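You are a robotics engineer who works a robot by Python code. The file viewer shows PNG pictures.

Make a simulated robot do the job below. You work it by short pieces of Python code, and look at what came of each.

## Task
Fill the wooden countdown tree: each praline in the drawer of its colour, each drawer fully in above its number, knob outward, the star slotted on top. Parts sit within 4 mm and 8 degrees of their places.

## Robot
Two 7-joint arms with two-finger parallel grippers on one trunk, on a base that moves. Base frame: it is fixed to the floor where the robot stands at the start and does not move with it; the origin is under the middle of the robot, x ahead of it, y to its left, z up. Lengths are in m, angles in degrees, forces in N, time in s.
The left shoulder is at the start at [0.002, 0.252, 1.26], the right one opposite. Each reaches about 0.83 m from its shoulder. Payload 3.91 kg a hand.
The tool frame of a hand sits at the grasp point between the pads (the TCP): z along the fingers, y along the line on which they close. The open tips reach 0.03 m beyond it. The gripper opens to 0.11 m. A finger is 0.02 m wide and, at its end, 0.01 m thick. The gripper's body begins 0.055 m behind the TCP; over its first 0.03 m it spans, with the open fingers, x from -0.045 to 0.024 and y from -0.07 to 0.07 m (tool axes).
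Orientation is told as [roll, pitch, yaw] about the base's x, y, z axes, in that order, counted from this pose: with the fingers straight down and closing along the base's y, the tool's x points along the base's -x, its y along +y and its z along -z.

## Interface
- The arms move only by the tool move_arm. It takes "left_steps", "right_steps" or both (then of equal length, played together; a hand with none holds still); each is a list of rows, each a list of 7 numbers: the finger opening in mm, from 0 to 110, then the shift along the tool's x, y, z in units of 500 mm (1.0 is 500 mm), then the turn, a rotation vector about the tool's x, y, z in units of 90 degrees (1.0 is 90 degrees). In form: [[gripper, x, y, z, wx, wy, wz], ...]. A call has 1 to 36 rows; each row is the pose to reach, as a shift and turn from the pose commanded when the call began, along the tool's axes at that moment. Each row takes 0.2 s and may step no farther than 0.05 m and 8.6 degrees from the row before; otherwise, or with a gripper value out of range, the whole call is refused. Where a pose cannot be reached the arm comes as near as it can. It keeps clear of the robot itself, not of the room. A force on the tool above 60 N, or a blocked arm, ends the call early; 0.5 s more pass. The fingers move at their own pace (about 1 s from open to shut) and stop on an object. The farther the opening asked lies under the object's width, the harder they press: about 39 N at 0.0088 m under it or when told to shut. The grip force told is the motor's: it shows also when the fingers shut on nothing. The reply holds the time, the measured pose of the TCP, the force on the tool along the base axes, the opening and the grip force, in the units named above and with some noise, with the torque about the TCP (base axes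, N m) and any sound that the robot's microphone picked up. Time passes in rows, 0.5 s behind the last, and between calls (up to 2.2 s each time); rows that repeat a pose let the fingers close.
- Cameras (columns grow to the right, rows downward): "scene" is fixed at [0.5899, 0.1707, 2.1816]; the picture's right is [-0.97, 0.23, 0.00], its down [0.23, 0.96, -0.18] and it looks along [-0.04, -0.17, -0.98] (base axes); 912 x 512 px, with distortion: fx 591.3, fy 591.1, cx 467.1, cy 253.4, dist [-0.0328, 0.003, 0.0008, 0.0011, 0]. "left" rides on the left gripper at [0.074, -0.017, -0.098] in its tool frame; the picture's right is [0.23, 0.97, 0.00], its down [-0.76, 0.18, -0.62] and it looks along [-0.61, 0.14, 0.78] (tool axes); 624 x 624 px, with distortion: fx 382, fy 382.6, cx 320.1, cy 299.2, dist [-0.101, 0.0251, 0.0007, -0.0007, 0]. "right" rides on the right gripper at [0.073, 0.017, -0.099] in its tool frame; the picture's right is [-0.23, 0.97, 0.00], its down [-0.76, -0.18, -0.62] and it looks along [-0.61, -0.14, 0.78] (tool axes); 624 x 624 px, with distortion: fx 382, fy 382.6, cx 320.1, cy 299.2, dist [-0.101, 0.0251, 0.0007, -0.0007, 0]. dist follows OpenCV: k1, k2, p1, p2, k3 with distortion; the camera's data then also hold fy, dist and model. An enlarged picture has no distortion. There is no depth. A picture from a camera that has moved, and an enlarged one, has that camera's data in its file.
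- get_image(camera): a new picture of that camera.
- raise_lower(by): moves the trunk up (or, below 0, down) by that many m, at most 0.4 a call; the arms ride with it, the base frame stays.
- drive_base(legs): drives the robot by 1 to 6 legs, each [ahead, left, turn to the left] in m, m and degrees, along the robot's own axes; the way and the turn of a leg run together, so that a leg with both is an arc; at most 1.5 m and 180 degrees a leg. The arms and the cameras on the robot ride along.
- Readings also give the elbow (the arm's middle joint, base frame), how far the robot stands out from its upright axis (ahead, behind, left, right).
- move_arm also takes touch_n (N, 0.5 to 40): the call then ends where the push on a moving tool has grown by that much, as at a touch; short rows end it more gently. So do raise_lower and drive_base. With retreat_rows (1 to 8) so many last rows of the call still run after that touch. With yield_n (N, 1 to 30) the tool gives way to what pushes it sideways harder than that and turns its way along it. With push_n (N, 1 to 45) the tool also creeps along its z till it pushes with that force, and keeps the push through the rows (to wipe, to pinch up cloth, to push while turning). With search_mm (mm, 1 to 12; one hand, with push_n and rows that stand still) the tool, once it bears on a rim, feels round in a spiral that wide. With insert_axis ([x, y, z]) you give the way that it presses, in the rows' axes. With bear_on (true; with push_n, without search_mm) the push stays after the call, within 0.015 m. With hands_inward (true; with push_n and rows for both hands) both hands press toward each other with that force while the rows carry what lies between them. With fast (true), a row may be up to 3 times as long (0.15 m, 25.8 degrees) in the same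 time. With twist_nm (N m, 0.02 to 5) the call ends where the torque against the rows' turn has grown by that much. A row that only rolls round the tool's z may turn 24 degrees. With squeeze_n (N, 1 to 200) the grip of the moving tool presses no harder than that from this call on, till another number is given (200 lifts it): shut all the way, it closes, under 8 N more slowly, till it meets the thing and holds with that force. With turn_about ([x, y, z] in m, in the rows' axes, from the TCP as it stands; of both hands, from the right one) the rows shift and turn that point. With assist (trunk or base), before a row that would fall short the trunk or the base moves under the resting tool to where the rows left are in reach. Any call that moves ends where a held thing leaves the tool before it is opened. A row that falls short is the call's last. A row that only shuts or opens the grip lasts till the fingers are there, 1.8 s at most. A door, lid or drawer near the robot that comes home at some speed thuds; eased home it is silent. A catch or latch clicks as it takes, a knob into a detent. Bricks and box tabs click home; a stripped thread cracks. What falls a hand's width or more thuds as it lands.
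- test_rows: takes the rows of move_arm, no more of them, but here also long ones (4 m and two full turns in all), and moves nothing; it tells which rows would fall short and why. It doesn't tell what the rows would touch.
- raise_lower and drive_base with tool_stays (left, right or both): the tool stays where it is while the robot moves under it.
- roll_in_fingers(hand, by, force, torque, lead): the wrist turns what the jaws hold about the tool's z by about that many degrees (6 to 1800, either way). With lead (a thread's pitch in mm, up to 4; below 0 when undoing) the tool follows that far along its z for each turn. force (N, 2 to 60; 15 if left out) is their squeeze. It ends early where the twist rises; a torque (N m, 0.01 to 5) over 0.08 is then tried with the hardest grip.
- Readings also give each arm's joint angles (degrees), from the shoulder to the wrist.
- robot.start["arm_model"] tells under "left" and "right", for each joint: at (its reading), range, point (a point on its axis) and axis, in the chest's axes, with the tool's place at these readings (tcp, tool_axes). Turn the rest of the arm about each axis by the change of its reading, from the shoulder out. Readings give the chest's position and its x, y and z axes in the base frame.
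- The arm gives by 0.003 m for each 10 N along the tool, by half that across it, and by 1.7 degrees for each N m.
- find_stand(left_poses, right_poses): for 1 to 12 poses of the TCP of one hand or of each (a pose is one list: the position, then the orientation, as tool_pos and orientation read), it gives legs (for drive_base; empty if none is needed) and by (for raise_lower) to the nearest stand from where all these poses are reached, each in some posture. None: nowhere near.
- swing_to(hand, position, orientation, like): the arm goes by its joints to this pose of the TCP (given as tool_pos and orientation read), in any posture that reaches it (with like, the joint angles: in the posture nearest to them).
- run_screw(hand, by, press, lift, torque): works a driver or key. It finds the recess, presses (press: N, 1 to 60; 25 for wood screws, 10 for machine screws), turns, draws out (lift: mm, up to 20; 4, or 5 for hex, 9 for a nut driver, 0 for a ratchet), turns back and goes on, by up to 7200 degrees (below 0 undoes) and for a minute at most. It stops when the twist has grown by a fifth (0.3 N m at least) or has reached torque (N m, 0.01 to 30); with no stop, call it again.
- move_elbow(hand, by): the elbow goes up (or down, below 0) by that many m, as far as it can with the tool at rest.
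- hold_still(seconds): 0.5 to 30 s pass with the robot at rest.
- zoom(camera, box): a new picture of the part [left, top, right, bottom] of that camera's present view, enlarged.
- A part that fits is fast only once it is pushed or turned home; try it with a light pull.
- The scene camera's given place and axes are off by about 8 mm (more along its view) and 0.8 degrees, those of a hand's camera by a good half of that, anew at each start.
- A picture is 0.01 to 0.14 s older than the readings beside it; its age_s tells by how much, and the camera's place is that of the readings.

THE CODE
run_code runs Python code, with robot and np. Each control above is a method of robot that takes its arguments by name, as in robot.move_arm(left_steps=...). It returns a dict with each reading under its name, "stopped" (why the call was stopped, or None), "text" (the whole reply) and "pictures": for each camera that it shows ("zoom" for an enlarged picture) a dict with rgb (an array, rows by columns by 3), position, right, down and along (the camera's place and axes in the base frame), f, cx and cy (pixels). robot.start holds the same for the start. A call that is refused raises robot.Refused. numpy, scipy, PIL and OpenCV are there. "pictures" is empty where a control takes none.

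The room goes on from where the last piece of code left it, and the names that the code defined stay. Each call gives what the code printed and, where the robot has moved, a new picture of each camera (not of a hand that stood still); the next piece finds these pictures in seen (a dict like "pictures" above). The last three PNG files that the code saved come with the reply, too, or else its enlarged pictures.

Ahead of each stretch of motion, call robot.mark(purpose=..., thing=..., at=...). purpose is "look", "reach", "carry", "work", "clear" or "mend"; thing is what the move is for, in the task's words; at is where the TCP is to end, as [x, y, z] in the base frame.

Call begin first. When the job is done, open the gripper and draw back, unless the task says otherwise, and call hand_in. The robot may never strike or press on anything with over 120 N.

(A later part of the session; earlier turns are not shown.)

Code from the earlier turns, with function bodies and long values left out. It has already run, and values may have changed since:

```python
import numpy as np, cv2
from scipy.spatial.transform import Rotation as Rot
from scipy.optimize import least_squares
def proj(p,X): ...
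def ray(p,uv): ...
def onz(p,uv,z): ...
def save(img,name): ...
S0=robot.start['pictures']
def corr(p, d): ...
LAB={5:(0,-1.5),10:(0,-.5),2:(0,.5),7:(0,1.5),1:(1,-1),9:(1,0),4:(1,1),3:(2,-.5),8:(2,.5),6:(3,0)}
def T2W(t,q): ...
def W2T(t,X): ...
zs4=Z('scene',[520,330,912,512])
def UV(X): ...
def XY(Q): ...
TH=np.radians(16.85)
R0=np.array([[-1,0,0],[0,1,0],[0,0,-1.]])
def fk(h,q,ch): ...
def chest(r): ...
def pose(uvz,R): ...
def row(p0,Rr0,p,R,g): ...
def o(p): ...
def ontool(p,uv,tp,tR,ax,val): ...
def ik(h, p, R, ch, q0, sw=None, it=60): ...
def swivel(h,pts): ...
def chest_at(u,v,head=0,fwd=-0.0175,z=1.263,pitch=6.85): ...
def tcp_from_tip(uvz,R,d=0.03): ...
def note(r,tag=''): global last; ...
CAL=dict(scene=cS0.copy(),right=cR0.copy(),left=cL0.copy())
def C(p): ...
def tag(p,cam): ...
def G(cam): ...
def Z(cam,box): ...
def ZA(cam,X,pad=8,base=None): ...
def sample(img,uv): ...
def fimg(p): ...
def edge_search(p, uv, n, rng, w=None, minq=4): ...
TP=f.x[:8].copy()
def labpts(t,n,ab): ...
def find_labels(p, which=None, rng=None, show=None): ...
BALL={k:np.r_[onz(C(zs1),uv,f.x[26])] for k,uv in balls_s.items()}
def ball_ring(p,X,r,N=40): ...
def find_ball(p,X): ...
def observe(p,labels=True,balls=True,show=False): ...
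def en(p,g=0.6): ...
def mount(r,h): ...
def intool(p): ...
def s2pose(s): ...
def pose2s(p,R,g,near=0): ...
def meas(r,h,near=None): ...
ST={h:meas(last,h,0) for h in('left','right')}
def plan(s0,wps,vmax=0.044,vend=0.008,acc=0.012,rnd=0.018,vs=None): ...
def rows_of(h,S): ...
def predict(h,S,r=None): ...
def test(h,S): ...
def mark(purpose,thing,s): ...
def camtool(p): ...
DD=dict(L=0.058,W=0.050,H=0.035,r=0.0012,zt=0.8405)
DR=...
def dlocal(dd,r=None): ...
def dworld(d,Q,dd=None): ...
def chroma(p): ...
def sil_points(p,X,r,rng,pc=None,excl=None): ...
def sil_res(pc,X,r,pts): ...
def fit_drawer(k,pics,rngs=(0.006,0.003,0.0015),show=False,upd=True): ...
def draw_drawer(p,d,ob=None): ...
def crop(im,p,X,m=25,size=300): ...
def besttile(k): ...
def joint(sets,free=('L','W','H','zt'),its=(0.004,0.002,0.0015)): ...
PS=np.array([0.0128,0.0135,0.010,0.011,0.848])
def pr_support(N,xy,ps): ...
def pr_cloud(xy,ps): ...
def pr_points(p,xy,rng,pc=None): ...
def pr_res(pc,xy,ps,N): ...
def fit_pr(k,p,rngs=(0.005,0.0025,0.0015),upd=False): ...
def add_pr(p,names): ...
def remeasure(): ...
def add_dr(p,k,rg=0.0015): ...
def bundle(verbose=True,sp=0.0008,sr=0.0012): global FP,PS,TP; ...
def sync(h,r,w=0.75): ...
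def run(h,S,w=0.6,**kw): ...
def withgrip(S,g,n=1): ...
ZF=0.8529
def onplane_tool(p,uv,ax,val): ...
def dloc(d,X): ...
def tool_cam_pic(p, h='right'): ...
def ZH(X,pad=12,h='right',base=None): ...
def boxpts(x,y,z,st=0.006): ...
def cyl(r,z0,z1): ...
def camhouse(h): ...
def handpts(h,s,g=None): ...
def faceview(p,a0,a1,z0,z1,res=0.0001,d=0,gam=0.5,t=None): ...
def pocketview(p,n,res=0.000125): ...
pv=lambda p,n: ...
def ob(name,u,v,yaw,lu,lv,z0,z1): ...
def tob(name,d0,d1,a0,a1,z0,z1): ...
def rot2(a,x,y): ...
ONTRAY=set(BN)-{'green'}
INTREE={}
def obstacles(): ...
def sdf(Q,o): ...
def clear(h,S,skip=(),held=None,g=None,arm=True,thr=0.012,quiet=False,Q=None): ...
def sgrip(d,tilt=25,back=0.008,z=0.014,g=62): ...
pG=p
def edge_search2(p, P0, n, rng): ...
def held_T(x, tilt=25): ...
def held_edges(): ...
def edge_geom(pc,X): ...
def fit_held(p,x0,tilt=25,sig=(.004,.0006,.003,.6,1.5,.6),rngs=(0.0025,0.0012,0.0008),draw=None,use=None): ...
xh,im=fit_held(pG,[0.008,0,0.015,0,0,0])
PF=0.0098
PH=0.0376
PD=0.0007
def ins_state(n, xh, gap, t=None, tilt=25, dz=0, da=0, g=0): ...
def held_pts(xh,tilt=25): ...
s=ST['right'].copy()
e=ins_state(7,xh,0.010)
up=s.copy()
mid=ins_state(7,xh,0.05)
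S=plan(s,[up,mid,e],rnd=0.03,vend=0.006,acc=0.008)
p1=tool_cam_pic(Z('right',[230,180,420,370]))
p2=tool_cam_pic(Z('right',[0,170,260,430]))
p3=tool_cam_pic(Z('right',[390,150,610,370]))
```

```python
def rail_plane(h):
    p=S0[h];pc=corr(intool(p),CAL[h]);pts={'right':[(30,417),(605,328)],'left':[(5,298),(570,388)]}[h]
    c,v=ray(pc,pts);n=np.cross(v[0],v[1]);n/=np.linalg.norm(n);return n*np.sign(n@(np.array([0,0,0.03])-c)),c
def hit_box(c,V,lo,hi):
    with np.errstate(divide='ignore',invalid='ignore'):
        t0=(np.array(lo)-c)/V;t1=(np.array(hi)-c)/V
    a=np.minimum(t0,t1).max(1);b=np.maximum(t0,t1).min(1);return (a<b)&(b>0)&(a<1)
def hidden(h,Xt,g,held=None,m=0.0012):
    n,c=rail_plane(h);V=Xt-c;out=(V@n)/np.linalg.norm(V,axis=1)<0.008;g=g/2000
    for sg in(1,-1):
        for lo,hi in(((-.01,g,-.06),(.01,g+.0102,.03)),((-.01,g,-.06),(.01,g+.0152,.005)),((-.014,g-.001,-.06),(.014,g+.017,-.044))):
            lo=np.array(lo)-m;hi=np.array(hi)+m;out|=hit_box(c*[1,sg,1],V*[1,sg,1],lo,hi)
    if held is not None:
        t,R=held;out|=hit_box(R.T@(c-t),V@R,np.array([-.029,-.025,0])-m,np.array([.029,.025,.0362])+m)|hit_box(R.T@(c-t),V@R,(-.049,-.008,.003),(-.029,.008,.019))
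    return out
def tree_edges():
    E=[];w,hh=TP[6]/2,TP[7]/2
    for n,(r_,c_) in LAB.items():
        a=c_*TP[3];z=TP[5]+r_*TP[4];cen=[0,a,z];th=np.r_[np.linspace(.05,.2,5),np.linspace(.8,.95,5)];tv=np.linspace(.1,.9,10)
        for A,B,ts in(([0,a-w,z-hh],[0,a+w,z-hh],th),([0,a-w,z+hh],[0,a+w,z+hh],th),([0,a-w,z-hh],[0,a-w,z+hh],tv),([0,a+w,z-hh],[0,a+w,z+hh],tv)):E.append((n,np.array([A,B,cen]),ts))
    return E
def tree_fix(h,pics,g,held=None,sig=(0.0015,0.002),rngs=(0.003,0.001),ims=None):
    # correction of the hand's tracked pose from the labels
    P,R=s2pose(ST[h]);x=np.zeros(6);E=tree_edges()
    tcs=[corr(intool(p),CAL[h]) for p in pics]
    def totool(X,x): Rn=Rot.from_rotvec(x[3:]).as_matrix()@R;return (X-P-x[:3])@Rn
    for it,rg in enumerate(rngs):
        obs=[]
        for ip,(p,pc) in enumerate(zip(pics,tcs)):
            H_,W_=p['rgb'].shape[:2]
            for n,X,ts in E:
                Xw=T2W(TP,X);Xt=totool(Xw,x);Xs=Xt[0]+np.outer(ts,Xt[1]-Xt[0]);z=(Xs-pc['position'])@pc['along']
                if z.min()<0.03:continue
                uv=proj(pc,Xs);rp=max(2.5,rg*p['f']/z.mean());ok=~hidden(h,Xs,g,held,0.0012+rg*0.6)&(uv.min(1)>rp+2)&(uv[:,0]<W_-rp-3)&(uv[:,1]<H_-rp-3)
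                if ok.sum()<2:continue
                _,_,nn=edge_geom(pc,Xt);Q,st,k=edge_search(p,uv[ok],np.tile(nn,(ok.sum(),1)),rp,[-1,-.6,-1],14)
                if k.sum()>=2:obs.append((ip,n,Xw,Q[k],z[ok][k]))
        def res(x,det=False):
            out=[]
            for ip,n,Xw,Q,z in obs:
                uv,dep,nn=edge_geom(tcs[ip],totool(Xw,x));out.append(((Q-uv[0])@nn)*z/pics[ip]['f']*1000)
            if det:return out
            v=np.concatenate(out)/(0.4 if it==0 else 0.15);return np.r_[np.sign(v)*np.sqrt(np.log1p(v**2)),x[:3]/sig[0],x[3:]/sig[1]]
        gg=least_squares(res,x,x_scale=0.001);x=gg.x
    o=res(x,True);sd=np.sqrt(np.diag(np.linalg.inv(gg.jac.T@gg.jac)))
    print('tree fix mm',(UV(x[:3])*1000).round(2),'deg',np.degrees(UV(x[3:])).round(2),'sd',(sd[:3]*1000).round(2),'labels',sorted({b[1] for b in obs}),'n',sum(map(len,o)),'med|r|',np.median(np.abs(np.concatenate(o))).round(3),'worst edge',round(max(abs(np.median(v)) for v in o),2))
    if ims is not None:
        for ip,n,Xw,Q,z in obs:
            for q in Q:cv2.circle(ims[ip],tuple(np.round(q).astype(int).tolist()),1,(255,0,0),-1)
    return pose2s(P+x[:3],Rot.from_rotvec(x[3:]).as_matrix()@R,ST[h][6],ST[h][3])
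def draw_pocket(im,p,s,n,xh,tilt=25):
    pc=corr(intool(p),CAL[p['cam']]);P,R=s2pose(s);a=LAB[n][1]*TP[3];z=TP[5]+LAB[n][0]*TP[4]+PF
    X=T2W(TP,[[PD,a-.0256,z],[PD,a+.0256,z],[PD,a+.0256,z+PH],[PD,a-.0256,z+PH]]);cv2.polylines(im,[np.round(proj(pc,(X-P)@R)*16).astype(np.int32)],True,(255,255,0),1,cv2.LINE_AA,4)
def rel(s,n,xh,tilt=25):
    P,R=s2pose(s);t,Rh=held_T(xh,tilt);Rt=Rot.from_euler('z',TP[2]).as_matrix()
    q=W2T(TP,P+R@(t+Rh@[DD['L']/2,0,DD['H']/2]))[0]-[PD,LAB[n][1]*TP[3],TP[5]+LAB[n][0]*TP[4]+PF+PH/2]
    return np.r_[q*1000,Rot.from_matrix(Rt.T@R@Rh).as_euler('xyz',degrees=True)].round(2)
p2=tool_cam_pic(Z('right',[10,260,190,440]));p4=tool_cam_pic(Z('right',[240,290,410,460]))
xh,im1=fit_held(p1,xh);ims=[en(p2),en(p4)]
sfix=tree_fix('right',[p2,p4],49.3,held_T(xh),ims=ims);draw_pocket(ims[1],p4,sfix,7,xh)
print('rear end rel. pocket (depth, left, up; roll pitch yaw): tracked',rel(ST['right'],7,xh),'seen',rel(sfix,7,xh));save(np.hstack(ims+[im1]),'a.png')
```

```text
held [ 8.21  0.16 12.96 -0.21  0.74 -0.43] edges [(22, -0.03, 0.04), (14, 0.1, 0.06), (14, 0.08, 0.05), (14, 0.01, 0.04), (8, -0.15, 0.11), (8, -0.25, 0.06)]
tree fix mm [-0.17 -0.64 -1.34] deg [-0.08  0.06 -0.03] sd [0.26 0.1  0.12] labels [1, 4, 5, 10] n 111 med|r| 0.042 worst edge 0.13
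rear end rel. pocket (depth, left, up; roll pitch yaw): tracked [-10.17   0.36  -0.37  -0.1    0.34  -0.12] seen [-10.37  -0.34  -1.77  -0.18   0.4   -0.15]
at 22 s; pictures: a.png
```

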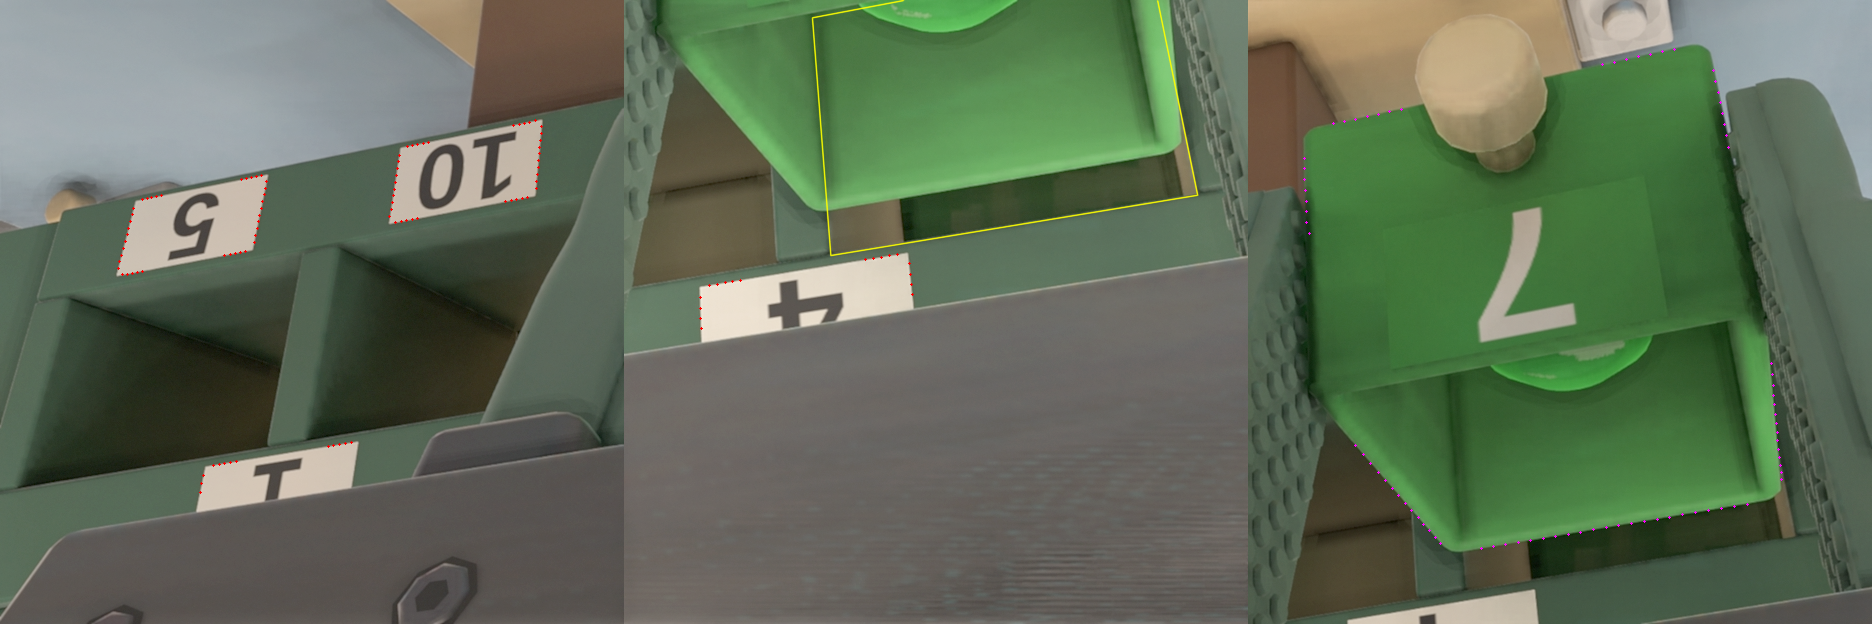

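```python
ST['right']=sfix.copy()
S=plan(ST['right'],[ins_state(7,xh,0.004),ins_state(7,xh,-0.037)],rnd=0.002,vmax=0.005,vend=0.004)
clear('right',S[-1:],g=49.3,arm=False);print(len(S))
r=run('right',S,w=0,touch_n=6);print(r['right_ft_torque'])
```

```text
clear: [('fing-row0', 2.7, 0), ('fing-wing02', 2.7, 0), ('fing-wing01', 6.2, 0), ('fing-wing03', 6.3, 0), ('body-row1', 7.9, 0), ('body-row2', 7.9, 0), ('body-wing20', 7.9, 0), ('body-wing21', 8.3, 0), ('fing-row1', 11.1, 0)]
10
t 24.1 at [ 0.7776 -0.0582  0.9617  1.3241 25.8005  0.3601 49.3   ] d [-1.1  0.5  0.  -0.   0.1  0.2] F [-0.8, -0.6, 1.4] grip 19.5 q [  98   26 -110   83 -108   54 -125] elbow [ 0.459 -0.247  1.257] sw 16 
[-0.04, -0.01, -0.01]
at 24 s; pictures: scene, right
```

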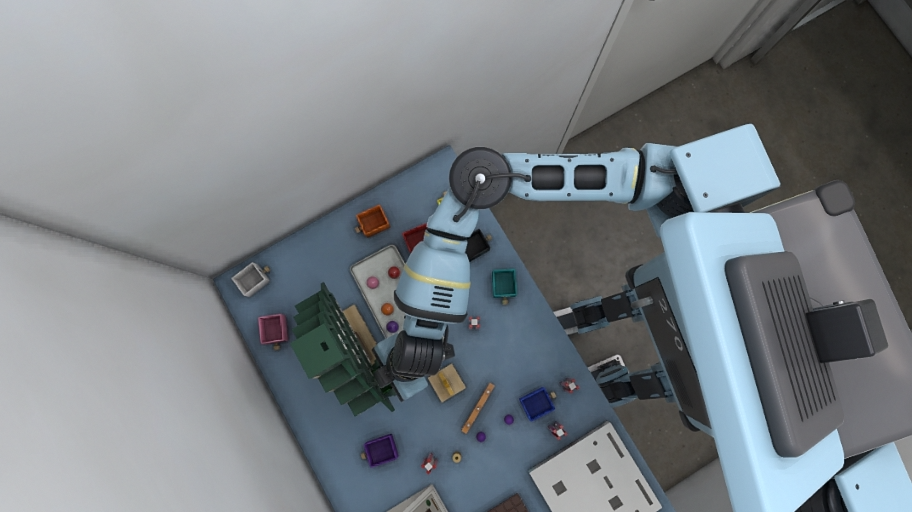

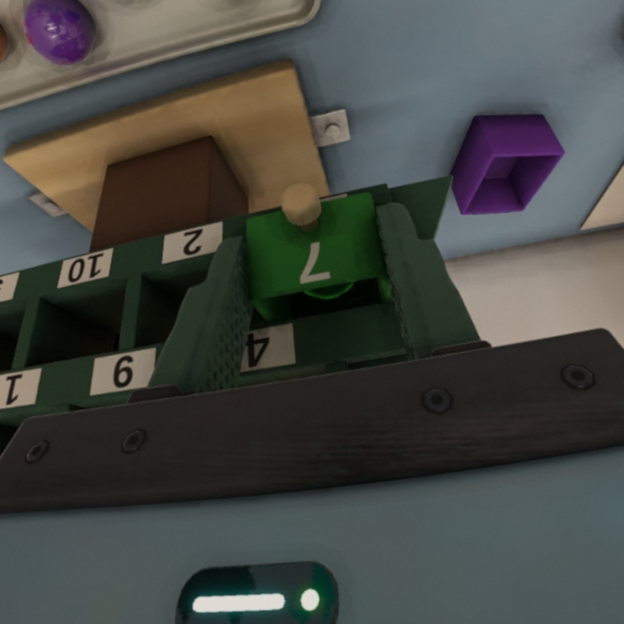

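```python
q1=tool_cam_pic(Z('right',[0,220,200,420]));q2=tool_cam_pic(Z('right',[230,180,420,370]))
ims=[en(q1,0.4),en(q2,0.5)]
sf2=tree_fix('right',[q1,q2],49.3,held_T(xh),ims=ims);print(rel(sf2,7,xh))
def onfloor(p,s,uv,z):
    P,R=s2pose(s);c,v=ray(corr(intool(p),CAL[p['cam']]),uv);c=P+R@c;v=np.atleast_2d(v)@R.T;return W2T(TP,c+v*((z-c[2])/v[:,2])[:,None])
print(onfloor(p4,sfix,[(30,191),(145,176)],TP[5]+PF))
save(np.hstack(ims+[en(p4,0.35)]),'a.png')
```

```text
tree fix mm [-0.64 -0.22  0.12] deg [-0.04 -0.05  0.04] sd [0.15 0.05 0.09] labels [1, 2, 4, 5, 9, 10] n 144 med|r| 0.04 worst edge 0.13
[36.37 -0.24  0.21  0.02 -0.09 -0.02]
[[0.0588 0.0151 0.9481]
 [0.0614 0.0376 0.9481]]
at 24 s; pictures: a.png
```

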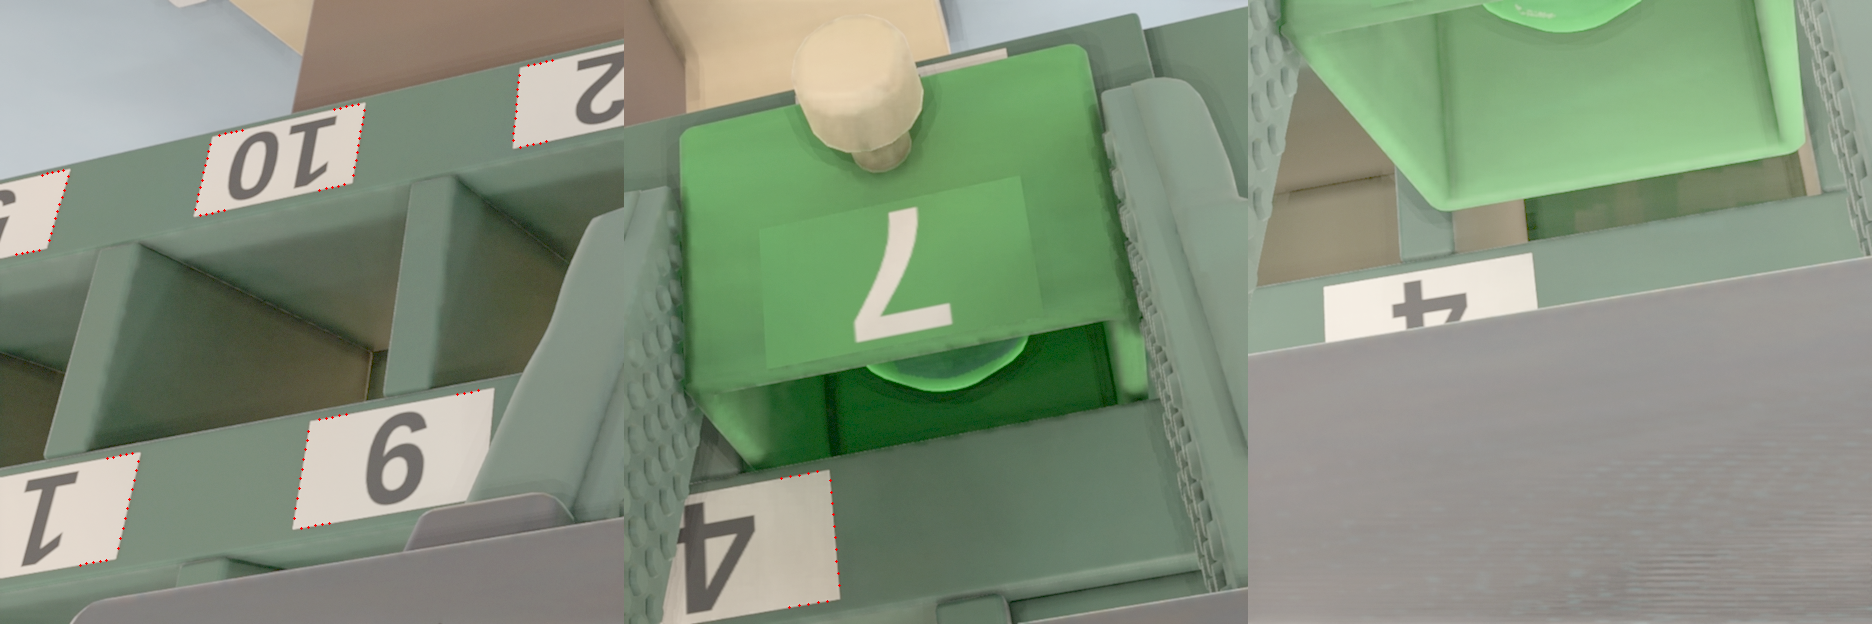

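```python
ST['right']=sf2.copy()
def push_state(n,dep,tilt=32,g=22):
    c=UV(T2W(TP,[dep-0.0097*np.cos(np.radians(tilt)),LAB[n][1]*TP[3],TP[5]+LAB[n][0]*TP[4]+PF+0.013]));return np.r_[c,np.degrees(TP[2]-TH),tilt,0,g]
def push_rows(n,s,out,end=0.0035):
    # out: how far the drawer still stands out
    a=s.copy();a[6]=56
    B=plan(a,[push_state(n,PD-out-0.004,g=56)],vmax=0.012,vend=0.008)
    c=B[-1].copy();c[6]=22
    deps=np.r_[np.linspace(PD-out-0.004,-0.003,int(np.ceil((out+0.0003)/0.005))+1)[1:],np.linspace(-0.003,end,int(round((end+0.003)/0.0014))+1)[1:]]
    return np.vstack([a,B,c]+[push_state(n,d_) for d_ in deps])
S=push_rows(7,ST['right'],0.058-0.0364);print(S.round(4));clear('right',S,arm=False)
mark('work','green drawer',S[-1]);r=run('right',S,w=0,touch_n=6)
```

```text
[[ 0.7781 -0.0588  0.9618  1.3396 25.8308  0.2208 56.    ]
 [ 0.7711 -0.0588  0.9616  1.2021 27.9275  0.1458 56.    ]
 [ 0.7641 -0.0588  0.9613  1.0646 30.0243  0.0707 56.    ]
 [ 0.7576 -0.0588  0.9611  0.935  32.      0.     56.    ]
 [ 0.7576 -0.0588  0.9611  0.935  32.      0.     22.    ]
 [ 0.762  -0.0587  0.9611  0.935  32.      0.     22.    ]
 [ 0.7663 -0.0587  0.9611  0.935  32.      0.     22.    ]
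 [ 0.7707 -0.0586  0.9611  0.935  32.      0.     22.    ]
 [ 0.7751 -0.0585  0.9611  0.935  32.      0.     22.    ]
 [ 0.7795 -0.0584  0.9611  0.935  32.      0.     22.    ]
 [ 0.7808 -0.0584  0.9611  0.935  32.      0.     22.    ]
 [ 0.7821 -0.0584  0.9611  0.935  32.      0.     22.    ]
 [ 0.7834 -0.0584  0.9611  0.935  32.      0.     22.    ]
 [ 0.7847 -0.0584  0.9611  0.935  32.      0.     22.    ]
 [ 0.786  -0.0583  0.9611  0.935  32.      0.     22.    ]]
clear: [('fing-row0', -3.8, 14), ('fing-wing02', -3.8, 14), ('fing-wing03', 1.9, 14), ('fing-wing01', 3.6, 14), ('fing-row1', 6.9, 14), ('fing-wing10', 8.6, 14), ('body-wing20', 8.7, 0), ('body-row1', 8.7, 0), ('body-row2', 8.7, 0), ('body-wing21', 9.0, 0)]
STOPPED [ 0.7826 -0.0587  0.9635  1.1593 31.7103  0.0014 22.    ] time_s: 29.9
left_tool_pos: [0.5995, 0.5752, 1.282]
left_orientation: [0.0, 0.0, 6.4]
left_ft_force: [0.1, 1.3, 0.2]
left_ft_torque: [-0.01, 0.02, 0.03]
left_grip_width: 0.1101
left_grasp_force: 0.1
left_joint angles: [119.4, 43.8, -88.2, 81.4, -75.8, 109.5, -139.5]
left_elbow: [0.3492, 0.7135, 1.3633]
right_tool_pos: [0.7508, 0.1659, 0.9893]
right_orientation: [0.0, -31.7, 18.0]
right_ft_force: [-3.1, -0.5, 0.5]
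right_ft_torque: [-0.01, 0.06, -0.05]
right_grip_width: 0.0223
right_grasp_force: 0.0
right_joint angles: [98.1, 27.0, -111.4, 86.3, -117.1, 50.5, -117.7]
right_elbow: [0.506, -0.1112, 1.2572]
right joints allow a turn about the tool's z of: [330.0, -60.0]
trunk travel left (down, up): [-0.515, 0.0]
robot x, y, heading: [0.1525, 0.229, 6.3]
stands out: [0.612, 0.28, 0.529, 0.456]
chest position: [0.1379, 0.226, 1.2629]
chest axes: [[0.9871, 0.1098, -0.1165], [-0.1106, 0.9939, 0.0001], [0.1158, 0.0128, 0.9932]]
stopped in row 15 (right hand): the force on the tool changed by as much as was asked; the commanded pose now lies on the row's line, as far along as the tool got
at 30 s; pictures: scene, right
```

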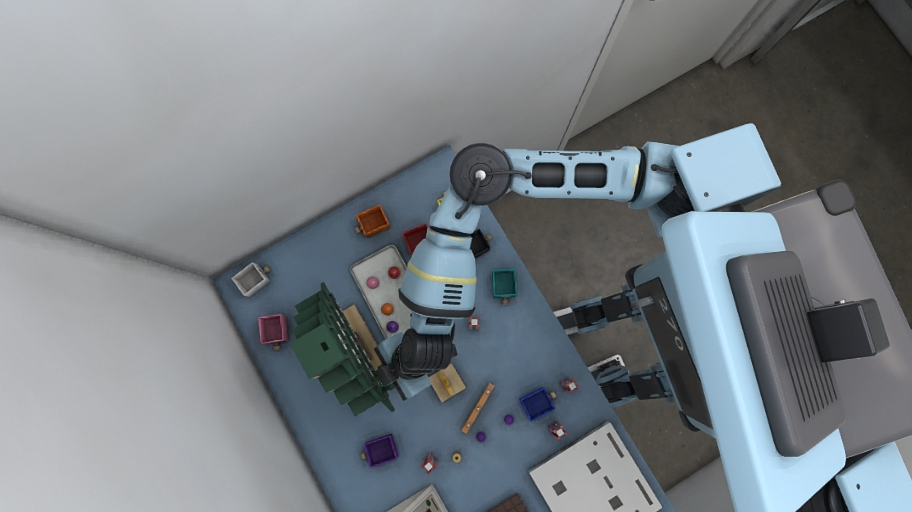

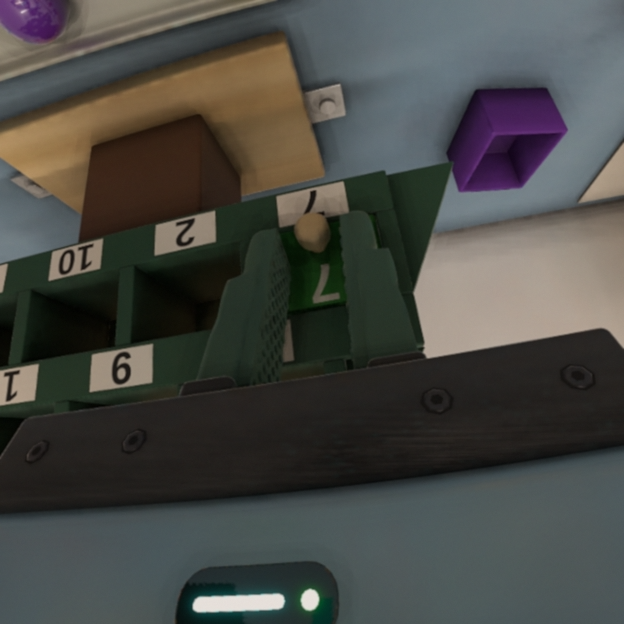

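```python
q1=tool_cam_pic(Z('right',[0,200,230,430]));q2=tool_cam_pic(Z('right',[230,160,420,350]))
sf3=tree_fix('right',[q1,q2],22.3,None,sig=(0.003,0.004));P,R=s2pose(sf3);print('corner depth',W2T(TP,P+R@[-0.0097,0,0.03]),sf3);ST['right']=sf3.copy();INTREE['green']=7
save(en(q2),'a.png')
def put_state(d,z=0.859,off=-90,g=0): return np.array([d[0],d[1],z,d[2]+off,0,0,g])
def sweep(h,s,ch,q0,sws=(-50,-30,-10,10,30,50)):
    out=''
    for sw in sws:
        q,e=ik(h,*s2pose(s),ch,q0,sw);E=UV(fk(h,q,ch)[2][3]);out+='\n   sw %d %s e%.3f %s'%(sw,q.round(0),e,E.round(3))
    return out
q0=[90,56,-122,123,-145,54,-98]
for nm,s in dict(putblack=put_state(DR['black']),black=sgrip(DR['black']),putred=put_state(DR['red']),red=sgrip(DR['red']),putyel=put_state(DR['yellow']),puteal=put_state(DR['teal'],off=90),teal=sgrip(DR['teal'],20,z=0.02)).items():
    print(nm,sweep('right',s,chest(last),q0 if 'eal' not in nm else [90,56,-122,123,-100,70,0]))
```

```text
tree fix mm [-0.32  0.24 -1.6 ] deg [-0.    0.09  0.15] sd [0.09 0.05 0.09] labels [1, 2, 5, 7, 9, 10] n 184 med|r| 0.041 worst edge 0.12
corner depth [[-0.0002  0.0889  0.967 ]] [ 0.7822 -0.0584  0.9619  1.311  31.616   0.001  22.    ]
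putblack 
   sw -50 [  12.   34.   -9.  117. -142.  112.  -78.] e0.000 [ 0.19  -0.265  0.987]
   sw -30 [  18.   50.  -24.  117. -129.  100.  -65.] e0.000 [ 0.195 -0.331  1.047]
   sw -10 [  36.   63.  -51.  117. -119.   85.  -55.] e0.000 [ 0.218 -0.375  1.121]
   sw 10 [  75.   68.  -98.  117. -111.   69.  -47.] e0.000 [ 0.256 -0.392  1.199]
   sw 30 [ 107.   60. -139.  117. -105.   52.  -41.] e0.000 [ 0.304 -0.381  1.273]
   sw 50 [ 127.   46. -147.  122. -100.   34.  -34.] e0.184 [ 0.35  -0.339  1.361]
black 
   sw -50 [ -14.   29.    8.  132. -149.   85. -172.] e0.025 [ 0.07  -0.224  0.979]
   sw -30 [ -15.   46.   -0.  132. -145.   75. -161.] e0.000 [ 0.07  -0.302  1.036]
   sw -10 [ -12.   64.  -13.  132. -144.   64. -144.] e0.000 [ 0.097 -0.362  1.107]
   sw 10 [  18.   79.  -50.  132. -147.   53. -126.] e0.000 [ 0.146 -0.399  1.182]
   sw 30 [ 107.   76. -147.  132. -155.   44. -104.] e0.006 [ 0.213 -0.407  1.253]
   sw 50 [ 170.   62. -147.  144. -164.   26.  -67.] e0.585 [ 0.19  -0.37   1.416]
putred 
   sw -50 [  31.   34.  -14.   90. -142.  106.  -82.] e0.000 [ 0.277 -0.279  1.019]
   sw -30 [  38.   47.  -34.   90. -126.   95.  -72.] e0.000 [ 0.274 -0.329  1.069]
   sw -10 [  54.   56.  -61.   90. -112.   82.  -65.] e0.000 [ 0.284 -0.362  1.131]
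   sw 10 [  79.   59.  -96.   90. -100.   68.  -61.] e0.000 [ 0.307 -0.374  1.197]
   sw 30 [ 101.   53. -130.   90.  -86.   54.  -60.] e0.000 [ 0.339 -0.364  1.259]
   sw 50 [ 115.   43. -147.   90.  -70.   40.  -64.] e0.078 [ 0.378 -0.332  1.315]
red 
   sw -50 [   7.   34.    1.  112. -147.   84. -172.] e0.004 [ 0.168 -0.265  0.986]
   sw -30 [   9.   50.  -12.  112. -139.   74. -159.] e0.000 [ 0.163 -0.329  1.043]
   sw -10 [  21.   65.  -34.  112. -134.   62. -146.] e0.000 [ 0.178 -0.375  1.114]
   sw 10 [  59.   74.  -83.  112. -131.   49. -132.] e0.000 [ 0.213 -0.399  1.189]
   sw 30 [ 105.   68. -138.  112. -133.   36. -115.] e0.000 [ 0.261 -0.397  1.259]
   sw 50 [ 170.   60. -147.  144. -164.   19.  -67.] e0.605 [ 0.195 -0.363  1.428]
putyel 
   sw -50 [  11.   36.    4.  106. -142.  110. -172.] e0.025 [ 0.185 -0.28   0.997]
   sw -30 [  12.   52.  -10.  106. -127.   98. -165.] e0.000 [ 0.173 -0.338  1.054]
   sw -10 [  23.   66.  -32.  106. -116.   84. -156.] e0.000 [ 0.182 -0.38   1.124]
   sw 10 [  62.   75.  -82.  106. -106.   69. -150.] e0.000 [ 0.209 -0.401  1.199]
   sw 30 [ 110.   69. -140.  106.  -97.   52. -146.] e0.000 [ 0.252 -0.399  1.27 ]
   sw 50 [ 170.   52. -147.  144. -108.   24. -125.] e0.582 [ 0.209 -0.34   1.46 ]
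puteal 
   sw -50 [  15.   33.  -27.  126. -143.  113. -121.] e0.000 [ 0.209 -0.255  0.981]
   sw -30 [  29.   47.  -46.  126. -131.  101. -107.] e0.000 [ 0.238 -0.319  1.042]
   sw -10 [  53.   55.  -75.  126. -123.   86.  -95.] e0.000 [ 0.28  -0.357  1.118]
   sw 10 [  83.   54. -110.  126. -117.   70.  -86.] e0.000 [ 0.329 -0.363  1.197]
   sw 30 [ 104.   45. -138.  126. -113.   53.  -78.] e0.000 [ 0.378 -0.337  1.272]
   sw 50 [ 117.   30. -147.  127. -112.   36.  -67.] e0.086 [ 0.423 -0.279  1.342]
teal 
   sw -50 [  31.   26.  -46.  117. -149.  115.  -21.] e0.101 [ 0.292 -0.224  0.987]
   sw -30 [  46.   35.  -65.  117. -131.  115.   -5.] e0.025 [ 0.329 -0.276  1.046]
   sw -10 [  66.   39.  -89.  117. -118.  104.    6.] e0.000 [ 0.373 -0.3    1.119]
   sw 10 [  86.   36. -113.  117. -107.   88.   12.] e0.000 [ 0.415 -0.294  1.197]
   sw 30 [ 102.   27. -133.  117.  -99.   71.   16.] e0.000 [ 0.45  -0.258  1.27 ]
   sw 50 [ 113.   14. -147.  117.  -90.   54.   18.] e0.011 [ 0.474 -0.197  1.33 ]
at 30 s; pictures: a.png
```

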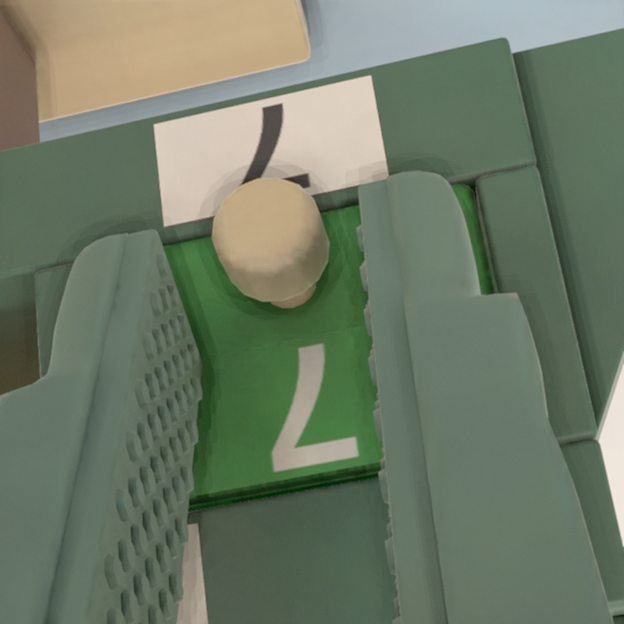

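```python
print('left wall',UV(onz(C(zs4),[(437,371),(609,261)],0)))
def stand_from_S(su,sv,head): 
    a=np.radians(head);return su-0.252*np.sin(a),sv+0.252*np.cos(a),head
def pr_state(k,head,tilt=0,z=0.003,g=35): b=UV(BALL[k]);return np.array([b[0],b[1],ZF+z,head,tilt,0,g])
T=dict(putblack=put_state(DR['black']),black=sgrip(DR['black']),red=sgrip(DR['red']),putyel=put_state(DR['yellow']),putor=put_state([*DR['orange'][:2],-4.5]),prpink=pr_state('pink',-30),p5=ins_state(5,xh,-0.037),p6=ins_state(6,xh,-0.037),p1=ins_state(1,xh,-0.037),blue=sgrip(DR['blue'],20,z=0.02),putblue=put_state(DR['blue']),teal=sgrip(DR['teal'],20,z=0.02))
for st in (stand_from_S(0.19,-0.01,-19),stand_from_S(0.19,0.02,-22)):
    ch=chest_at(*st);pts=fk('left',last['left_joint angles'],ch);print(np.round(st,3),'left elbow',UV(pts[2][3]),UV(pts[0]))
    for nm,s in T.items():print(nm.ljust(9),sweep('right',s,ch,q0 if 'eal' not in nm else [90,56,-122,123,-100,70,0],(18,)).replace('\n',''))
```

```text
left wall [[ 0.0561  0.7242  0.    ]
 [-0.2669  0.7208  0.    ]]
[  0.272   0.228 -19.   ] left elbow [0.6518 0.5848 1.3615] [0.8231 0.3527 1.2806]
putblack     sw 18 [  90.   67. -116.  114. -107.   62.  -58.] e0.000 [ 0.24 -0.34  1.23]
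black        sw 18 [  42.   84.  -75.  128. -139.   43. -138.] e0.000 [ 0.125 -0.335  1.215]
red          sw 18 [  81.   72. -107.  106. -122.   40. -142.] e0.000 [ 0.208 -0.342  1.218]
putyel       sw 18 [  86.   72. -109.  100.  -99.   62. -161.] e0.000 [ 0.21  -0.343  1.227]
putor        sw 18 [  84.   40. -105.   45.  -80.   67. -100.] e0.000 [ 0.38  -0.279  1.194]
prpink       sw 18 [  86.   28. -108.   48.  -81.   66. -149.] e0.000 [ 0.432 -0.234  1.195]
p5           sw 18 [  98.   38. -112.   72.  -89.   46. -165.] e0.000 [ 0.395 -0.276  1.257]
p6           sw 18 [ 118.   35. -112.   84.  -83.   60. -152.] e0.000 [ 0.396 -0.257  1.357]
p1           sw 18 [ 106.   38. -113.   79.  -89.   50. -159.] e0.000 [ 0.394 -0.275  1.293]
blue         sw 18 [  94.    2. -126.  125. -135.   73.  -58.] e0.000 [ 0.51  -0.109  1.226]
putblue      sw 18 [  94.    5. -121.  110. -104.   62.    4.] e0.000 [ 0.505 -0.123  1.229]
teal         sw 18 [  93.   37. -123.  121. -110.   82.    8.] e0.000 [ 0.398 -0.272  1.227]
[  0.284   0.254 -22.   ] left elbow [0.6823 0.5898 1.3615] [0.8413 0.349  1.2806]
putblack     sw 18 [  90.   66. -115.  110. -105.   62.  -64.] e0.000 [ 0.228 -0.312  1.229]
black        sw 18 [  50.   84.  -81.  123. -132.   40. -147.] e0.000 [ 0.113 -0.303  1.217]
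red          sw 18 [  82.   70. -107.  102. -116.   38. -151.] e0.000 [ 0.202 -0.312  1.216]
putyel       sw 18 [  86.   70. -108.   95.  -97.   62. -168.] e0.000 [ 0.208 -0.313  1.225]
putor        sw 18 [  83.   33. -104.   32.  -77.   69. -110.] e0.000 [ 0.397 -0.233  1.183]
prpink       sw 18 [  85.   24. -108.   40.  -79.   67. -156.] e0.000 [ 0.435 -0.199  1.189]
p5           sw 18 [  98.   36. -111.   67.  -85.   46. -172.] e0.000 [ 0.392 -0.248  1.254]
p6           sw 18 [ 118.   34. -111.   81.  -81.   60. -157.] e0.000 [ 0.388 -0.234  1.355]
p1           sw 18 [ 105.   37. -112.   75.  -85.   50. -165.] e0.000 [ 0.388 -0.25   1.29 ]
blue         sw 18 [  94.    5. -127.  128. -137.   72.  -61.] e0.000 [ 0.497 -0.113  1.225]
putblue      sw 18 [  94.    7. -121.  112. -106.   62.    1.] e0.000 [ 0.494 -0.121  1.23 ]
teal         sw 18 [  93.   39. -122.  121. -111.   82.    3.] e0.000 [ 0.374 -0.259  1.227]
at 30 s; pictures: none, as the robot has not moved
```

```python
def back_of(s,d,dz=0):
    e=s.copy();e[:2]+=rot2(s[3],-d,0);e[2]+=dz;return e
s=ST['right'].copy();e=np.array([0.655,-0.105,0.945,-20,3,0,35.])
S=plan(s,[back_of(s,0.04,0.004),e],rnd=0.02,vend=0.012);clear('right',S);mark('clear','green drawer',e);r=run('right',S)
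def legs_to(u,v,head):
    x,y,hd=last['robot x, y, heading'];t=XY([u,v,0])[:2]-[x,y];turn=np.degrees(TH)+head-hd;l=rot2(-(hd+turn/2),*t);return [[float(l[0]),float(l[1]),float(turn)]]
def resync(r):
    for h in ST:
        g=ST[h][6];ST[h]=meas(r,h);ST[h][6]=g;sync(h,r,1.0)
L_=legs_to(*stand_from_S(0.197,-0.023,-17));print(L_)
mark('reach','teal praline',[0.675,-0.115,0.945,-26.5,3,0,35]);r=note(robot.drive_base(legs=L_),'driveA2');resync(r);print(r['stopped'],UV(np.r_[r['robot x, y, heading'][:2],0]),r['robot x, y, heading'],ST,UV(r['left_elbow']),UV(r['right_elbow']))
```

```text
rows 8 pred q [ 100.   35. -111.   93.  -92.   70. -112.] elbow [ 0.424 -0.293  1.265] min v,z -0.293 1.26 err 0.0
clear: [('fing-TKgreen', 4.0, 0)]
t 32.4 at [  0.6574  -0.1064   0.9434 -20.0378   3.5      0.1996  34.2   ] d [ 2.4 -1.4 -1.6 -0.   0.5  0.2] F [0.1, 0.2, -0.2] grip 0.1 q [  99   35 -110   93  -93   70 -112] elbow [ 0.423 -0.295  1.261] sw 15 
[[0.046522420651398166, 0.05567497229180967, -6.449999999999998]]
None [0.2708 0.2142 0.    ] [0.1971, 0.2835, 0.2] {'left': array([  0.8192,   0.3608,   1.2514, -16.8374,  -0.0114,   0.0008, 110.    ]), 'right': array([  0.6816,  -0.1096,   0.9428, -26.4397,   3.4868,   0.0912,  35.    ])} [0.6361 0.5858 1.3609] [ 0.4263 -0.2708  1.2631]
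at 34 s; pictures: scene, right, left
```

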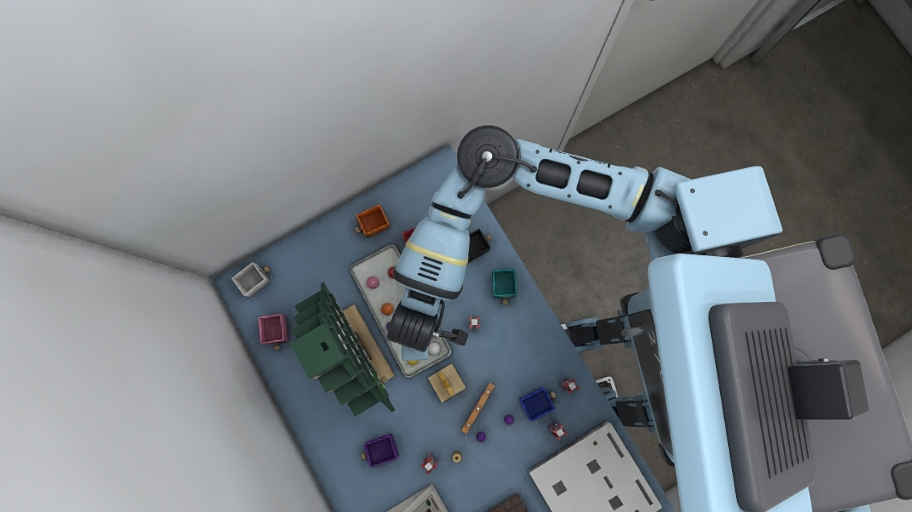

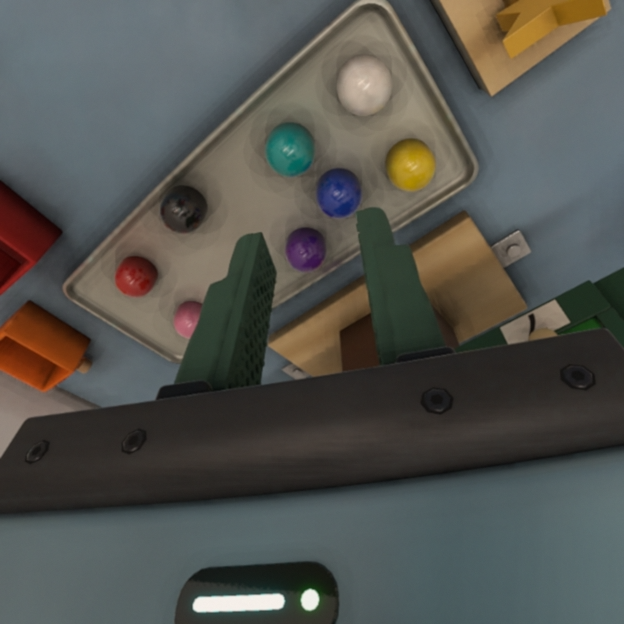

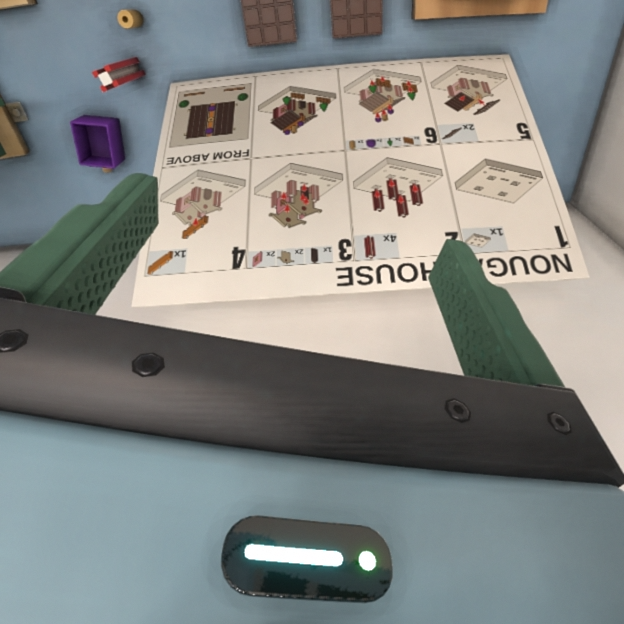

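```python
OFF=dict(right=np.array([0,-0.0003,-0.001]),left=np.zeros(3))
def reading(h,r):
    a=meas(r,h);b=pose2s(*fk(h,r[h+'_joint angles'],chest(r))[:2],a[6],ST[h][3]);return (a+b)/2
def sync(h,r,w=0.75):
    m=reading(h,r);m[:3]+=OFF[h]
    ST[h][:3]+=w*(m[:3]-ST[h][:3]);ST[h][3:6]+=min(w,0.6)*(m[3:6]-ST[h][3:6])
def pr_fix(h,names,g=None,apply=True,sig=0.002):
    base=G(h);P,R=s2pose(ST[h]);obs=[];g=last[h+'_grip_width']*1000 if g is None else g
    for k in names:
        X=pr_cloud(BALL[k][:2],PS)[::5]
        if hidden(h,(X-P)@R,g).mean()>0.05:continue
        uv=proj(C(tool_cam_pic(base,h)),X)
        if uv.min()<6 or uv.max()>618:continue
        p=ZH(X,12,h,base);o=fit_pr(k,p)
        if o and o[2]<0.45:obs.append((k,C(p),o[1][1]))
    if not obs:print('no praline seen');return
    def res(x):
        out=[]
        for k,pc,N in obs:
            q=dict(pc);q['position']=pc['position']+x;v=pr_res(q,BALL[k][:2],PS,N)/0.6;out.append(np.sign(v)*np.sqrt(np.log1p(v**2))*0.6)
        return np.r_[np.concatenate(out),x/sig]
    gg=least_squares(res,np.zeros(3),x_scale=0.001);d=UV(gg.x)
    print('praline fix',(d*1000).round(1),[o[0] for o in obs],'vs reading',((ST[h][:3]+d-reading(h,last)[:3])*1000).round(1))
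    if apply:ST[h][:3]+=d
pr_fix('right',['teal','blue','yellow','black','red','purple'])
def pick_plan(h,k,head,tilt=0,g=35,zup=0.025):
    e=pr_state(k,head,tilt,0.0025,g);a=e.copy();a[2]+=zup;return plan(ST[h],[a,e],rnd=0.012,vend=0.004,vs=[0.044,0.014])
S=pick_plan('right','teal',DR['teal'][2]+90);print(len(S));clear('right',S)
clear('right',put_state(DR['teal'],off=90),g=30,arm=False);clear('right',sgrip(DR['teal'],20,z=0.02),arm=False);clear('right',sgrip(DR['teal'],24,z=0.02),arm=False)
```

```text
praline fix [-0.1  0.1 -0.8] ['teal', 'blue', 'yellow', 'black', 'red', 'purple'] vs reading [-0.1  0.1 -0.8]
5
rows 5 pred q [  90.   33. -112.   86.  -94.   64. -115.] elbow [ 0.434 -0.26   1.213] min v,z -0.27 1.213 err 0.0
clear: [('fing-Pteal', 4.4, 3), ('fing-rimF', 6.3, 4), ('fing-Pwhite', 7.0, 3), ('fing-table', 7.3, 4), ('fing-Pblue', 8.3, 3)]
clear: [('fing-Dteal', -14.0, 0), ('fing-Kteal', 2.8, 0), ('fing-table', 10.9, 0)]
clear: [('fing-Dteal', 6.0, 0), ('body-cane3', 11.8, 0)]
clear: [('fing-Dteal', 6.0, 0), ('body-cane3', 8.0, 0)]
at 34 s; pictures: 152_zoom.png, 153_zoom.png, 154_zoom.png
```

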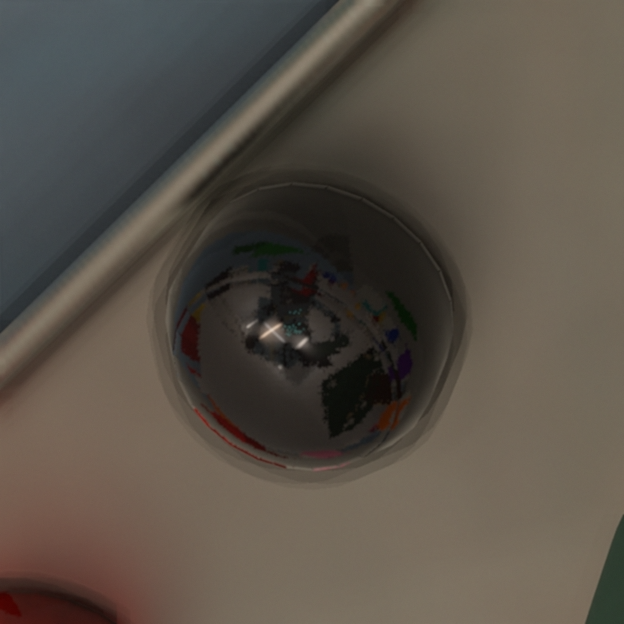

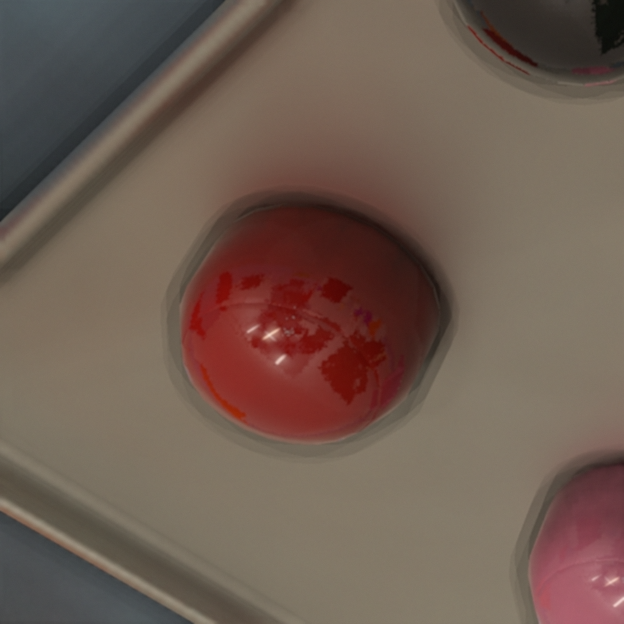

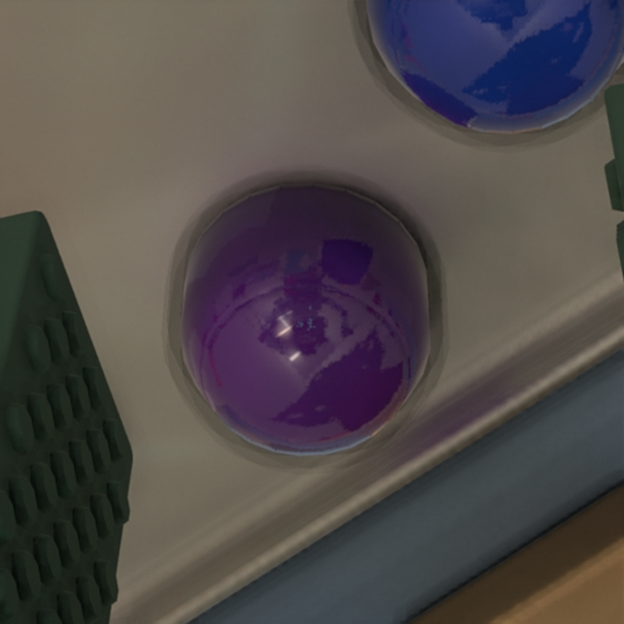

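```python
def check(h,S,need=0.003,**kw):
    m=clear(h,S,**kw);t=robot.test_rows(**{h+'_steps':rows_of(h,S[:36])})['text']
    if m<need or 'every row' not in t: raise RuntimeError('not clear %.4f %s'%(m,t))
def ok(r):
    if r['stopped'] or any('short' in k for k in r): raise RuntimeError('stopped')
def pick_praline(h,k,head,tilt=0,S=None):
    S=pick_plan(h,k,head,tilt) if S is None else S
    check(h,S,0.002);mark('reach',k+' praline',S[-1]);r=run(h,withgrip(S,0),squeeze_n=10);ok(r)
    assert 0.0235<r[h+'_grip_width']<0.028,r[h+'_grip_width'];ONTRAY.discard(k)
PRPTS=boxpts((-.013,.013),(-.013,.013),(0.012,0.033))
def carry_praline(h,k,e,via=(),zc=0.912):
    s=ST[h].copy();s[6]=0;up=s.copy();up[2]=zc;a=e.copy();a[2]=zc;b=e.copy();b[2]=0.894
    S=plan(ST[h],[up,*via,a,b],rnd=0.016,vend=0.007,acc=0.01);S[:,6]=0
    check(h,S,0.003,g=26.4,held=PRPTS,skip=('table',));mark('carry',k+' praline',e);r=run(h,S);ok(r);assert 0.0235<r[h+'_grip_width']<0.028
def see_drawer(h,k,rngs=(0.003,0.0015,0.001)):
    p=ZH(dworld(DR[k],dlocal(DD,0)),18,h);d,ob_=fit_drawer(k,[p],rngs,upd=False);print('  shift',((d-DR[k])*[1e3,1e3,1]).round(1));save(draw_drawer(p,d,ob_[0][1]),'a.png');return d
pick_praline('right','teal',DR['teal'][2]+90)
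e=put_state(DR['teal'],off=90)
carry_praline('right','teal',e,via=[[0.57,-0.142,0.915,e[3],0,0,0]])
d2=see_drawer('right','teal')
```

```text
rows 5 pred q [  90.   33. -112.   86.  -94.   64. -115.] elbow [ 0.434 -0.26   1.213] min v,z -0.27 1.213 err 0.0
clear: [('fing-Pteal', 4.4, 3), ('fing-rimF', 6.3, 4), ('fing-Pwhite', 7.0, 3), ('fing-table', 7.3, 4), ('fing-Pblue', 8.3, 3)]
t 37.3 at [  0.6709  -0.1165   0.8588 -26.7483   0.5      0.2      0.    ] d [ 1.6 -1.1  3.4  0.   0.5  0.2] F [0.0, -0.1, 0.3] grip 6.4 q [  90   33 -111   86  -95   64 -115] elbow [ 0.434 -0.262  1.215] sw 16 
Traceback (most recent call last):
  File "code53", line 18, in <module>
    pick_praline('right','teal',DR['teal'][2]+90)
    ~~~~~~~~~~~~^^^^^^^^^^^^^^^^^^^^^^^^^^^^^^^^^
  File "code53", line 10, in pick_praline
    assert 0.0235<r[h+'_grip_width']<0.028,r[h+'_grip_width'];ONTRAY.discard(k)
           ^^^^^^^^^^^^^^^^^^^^^^^^^^^^^^^
AssertionError: 0.0
at 37 s; pictures: scene, right
```

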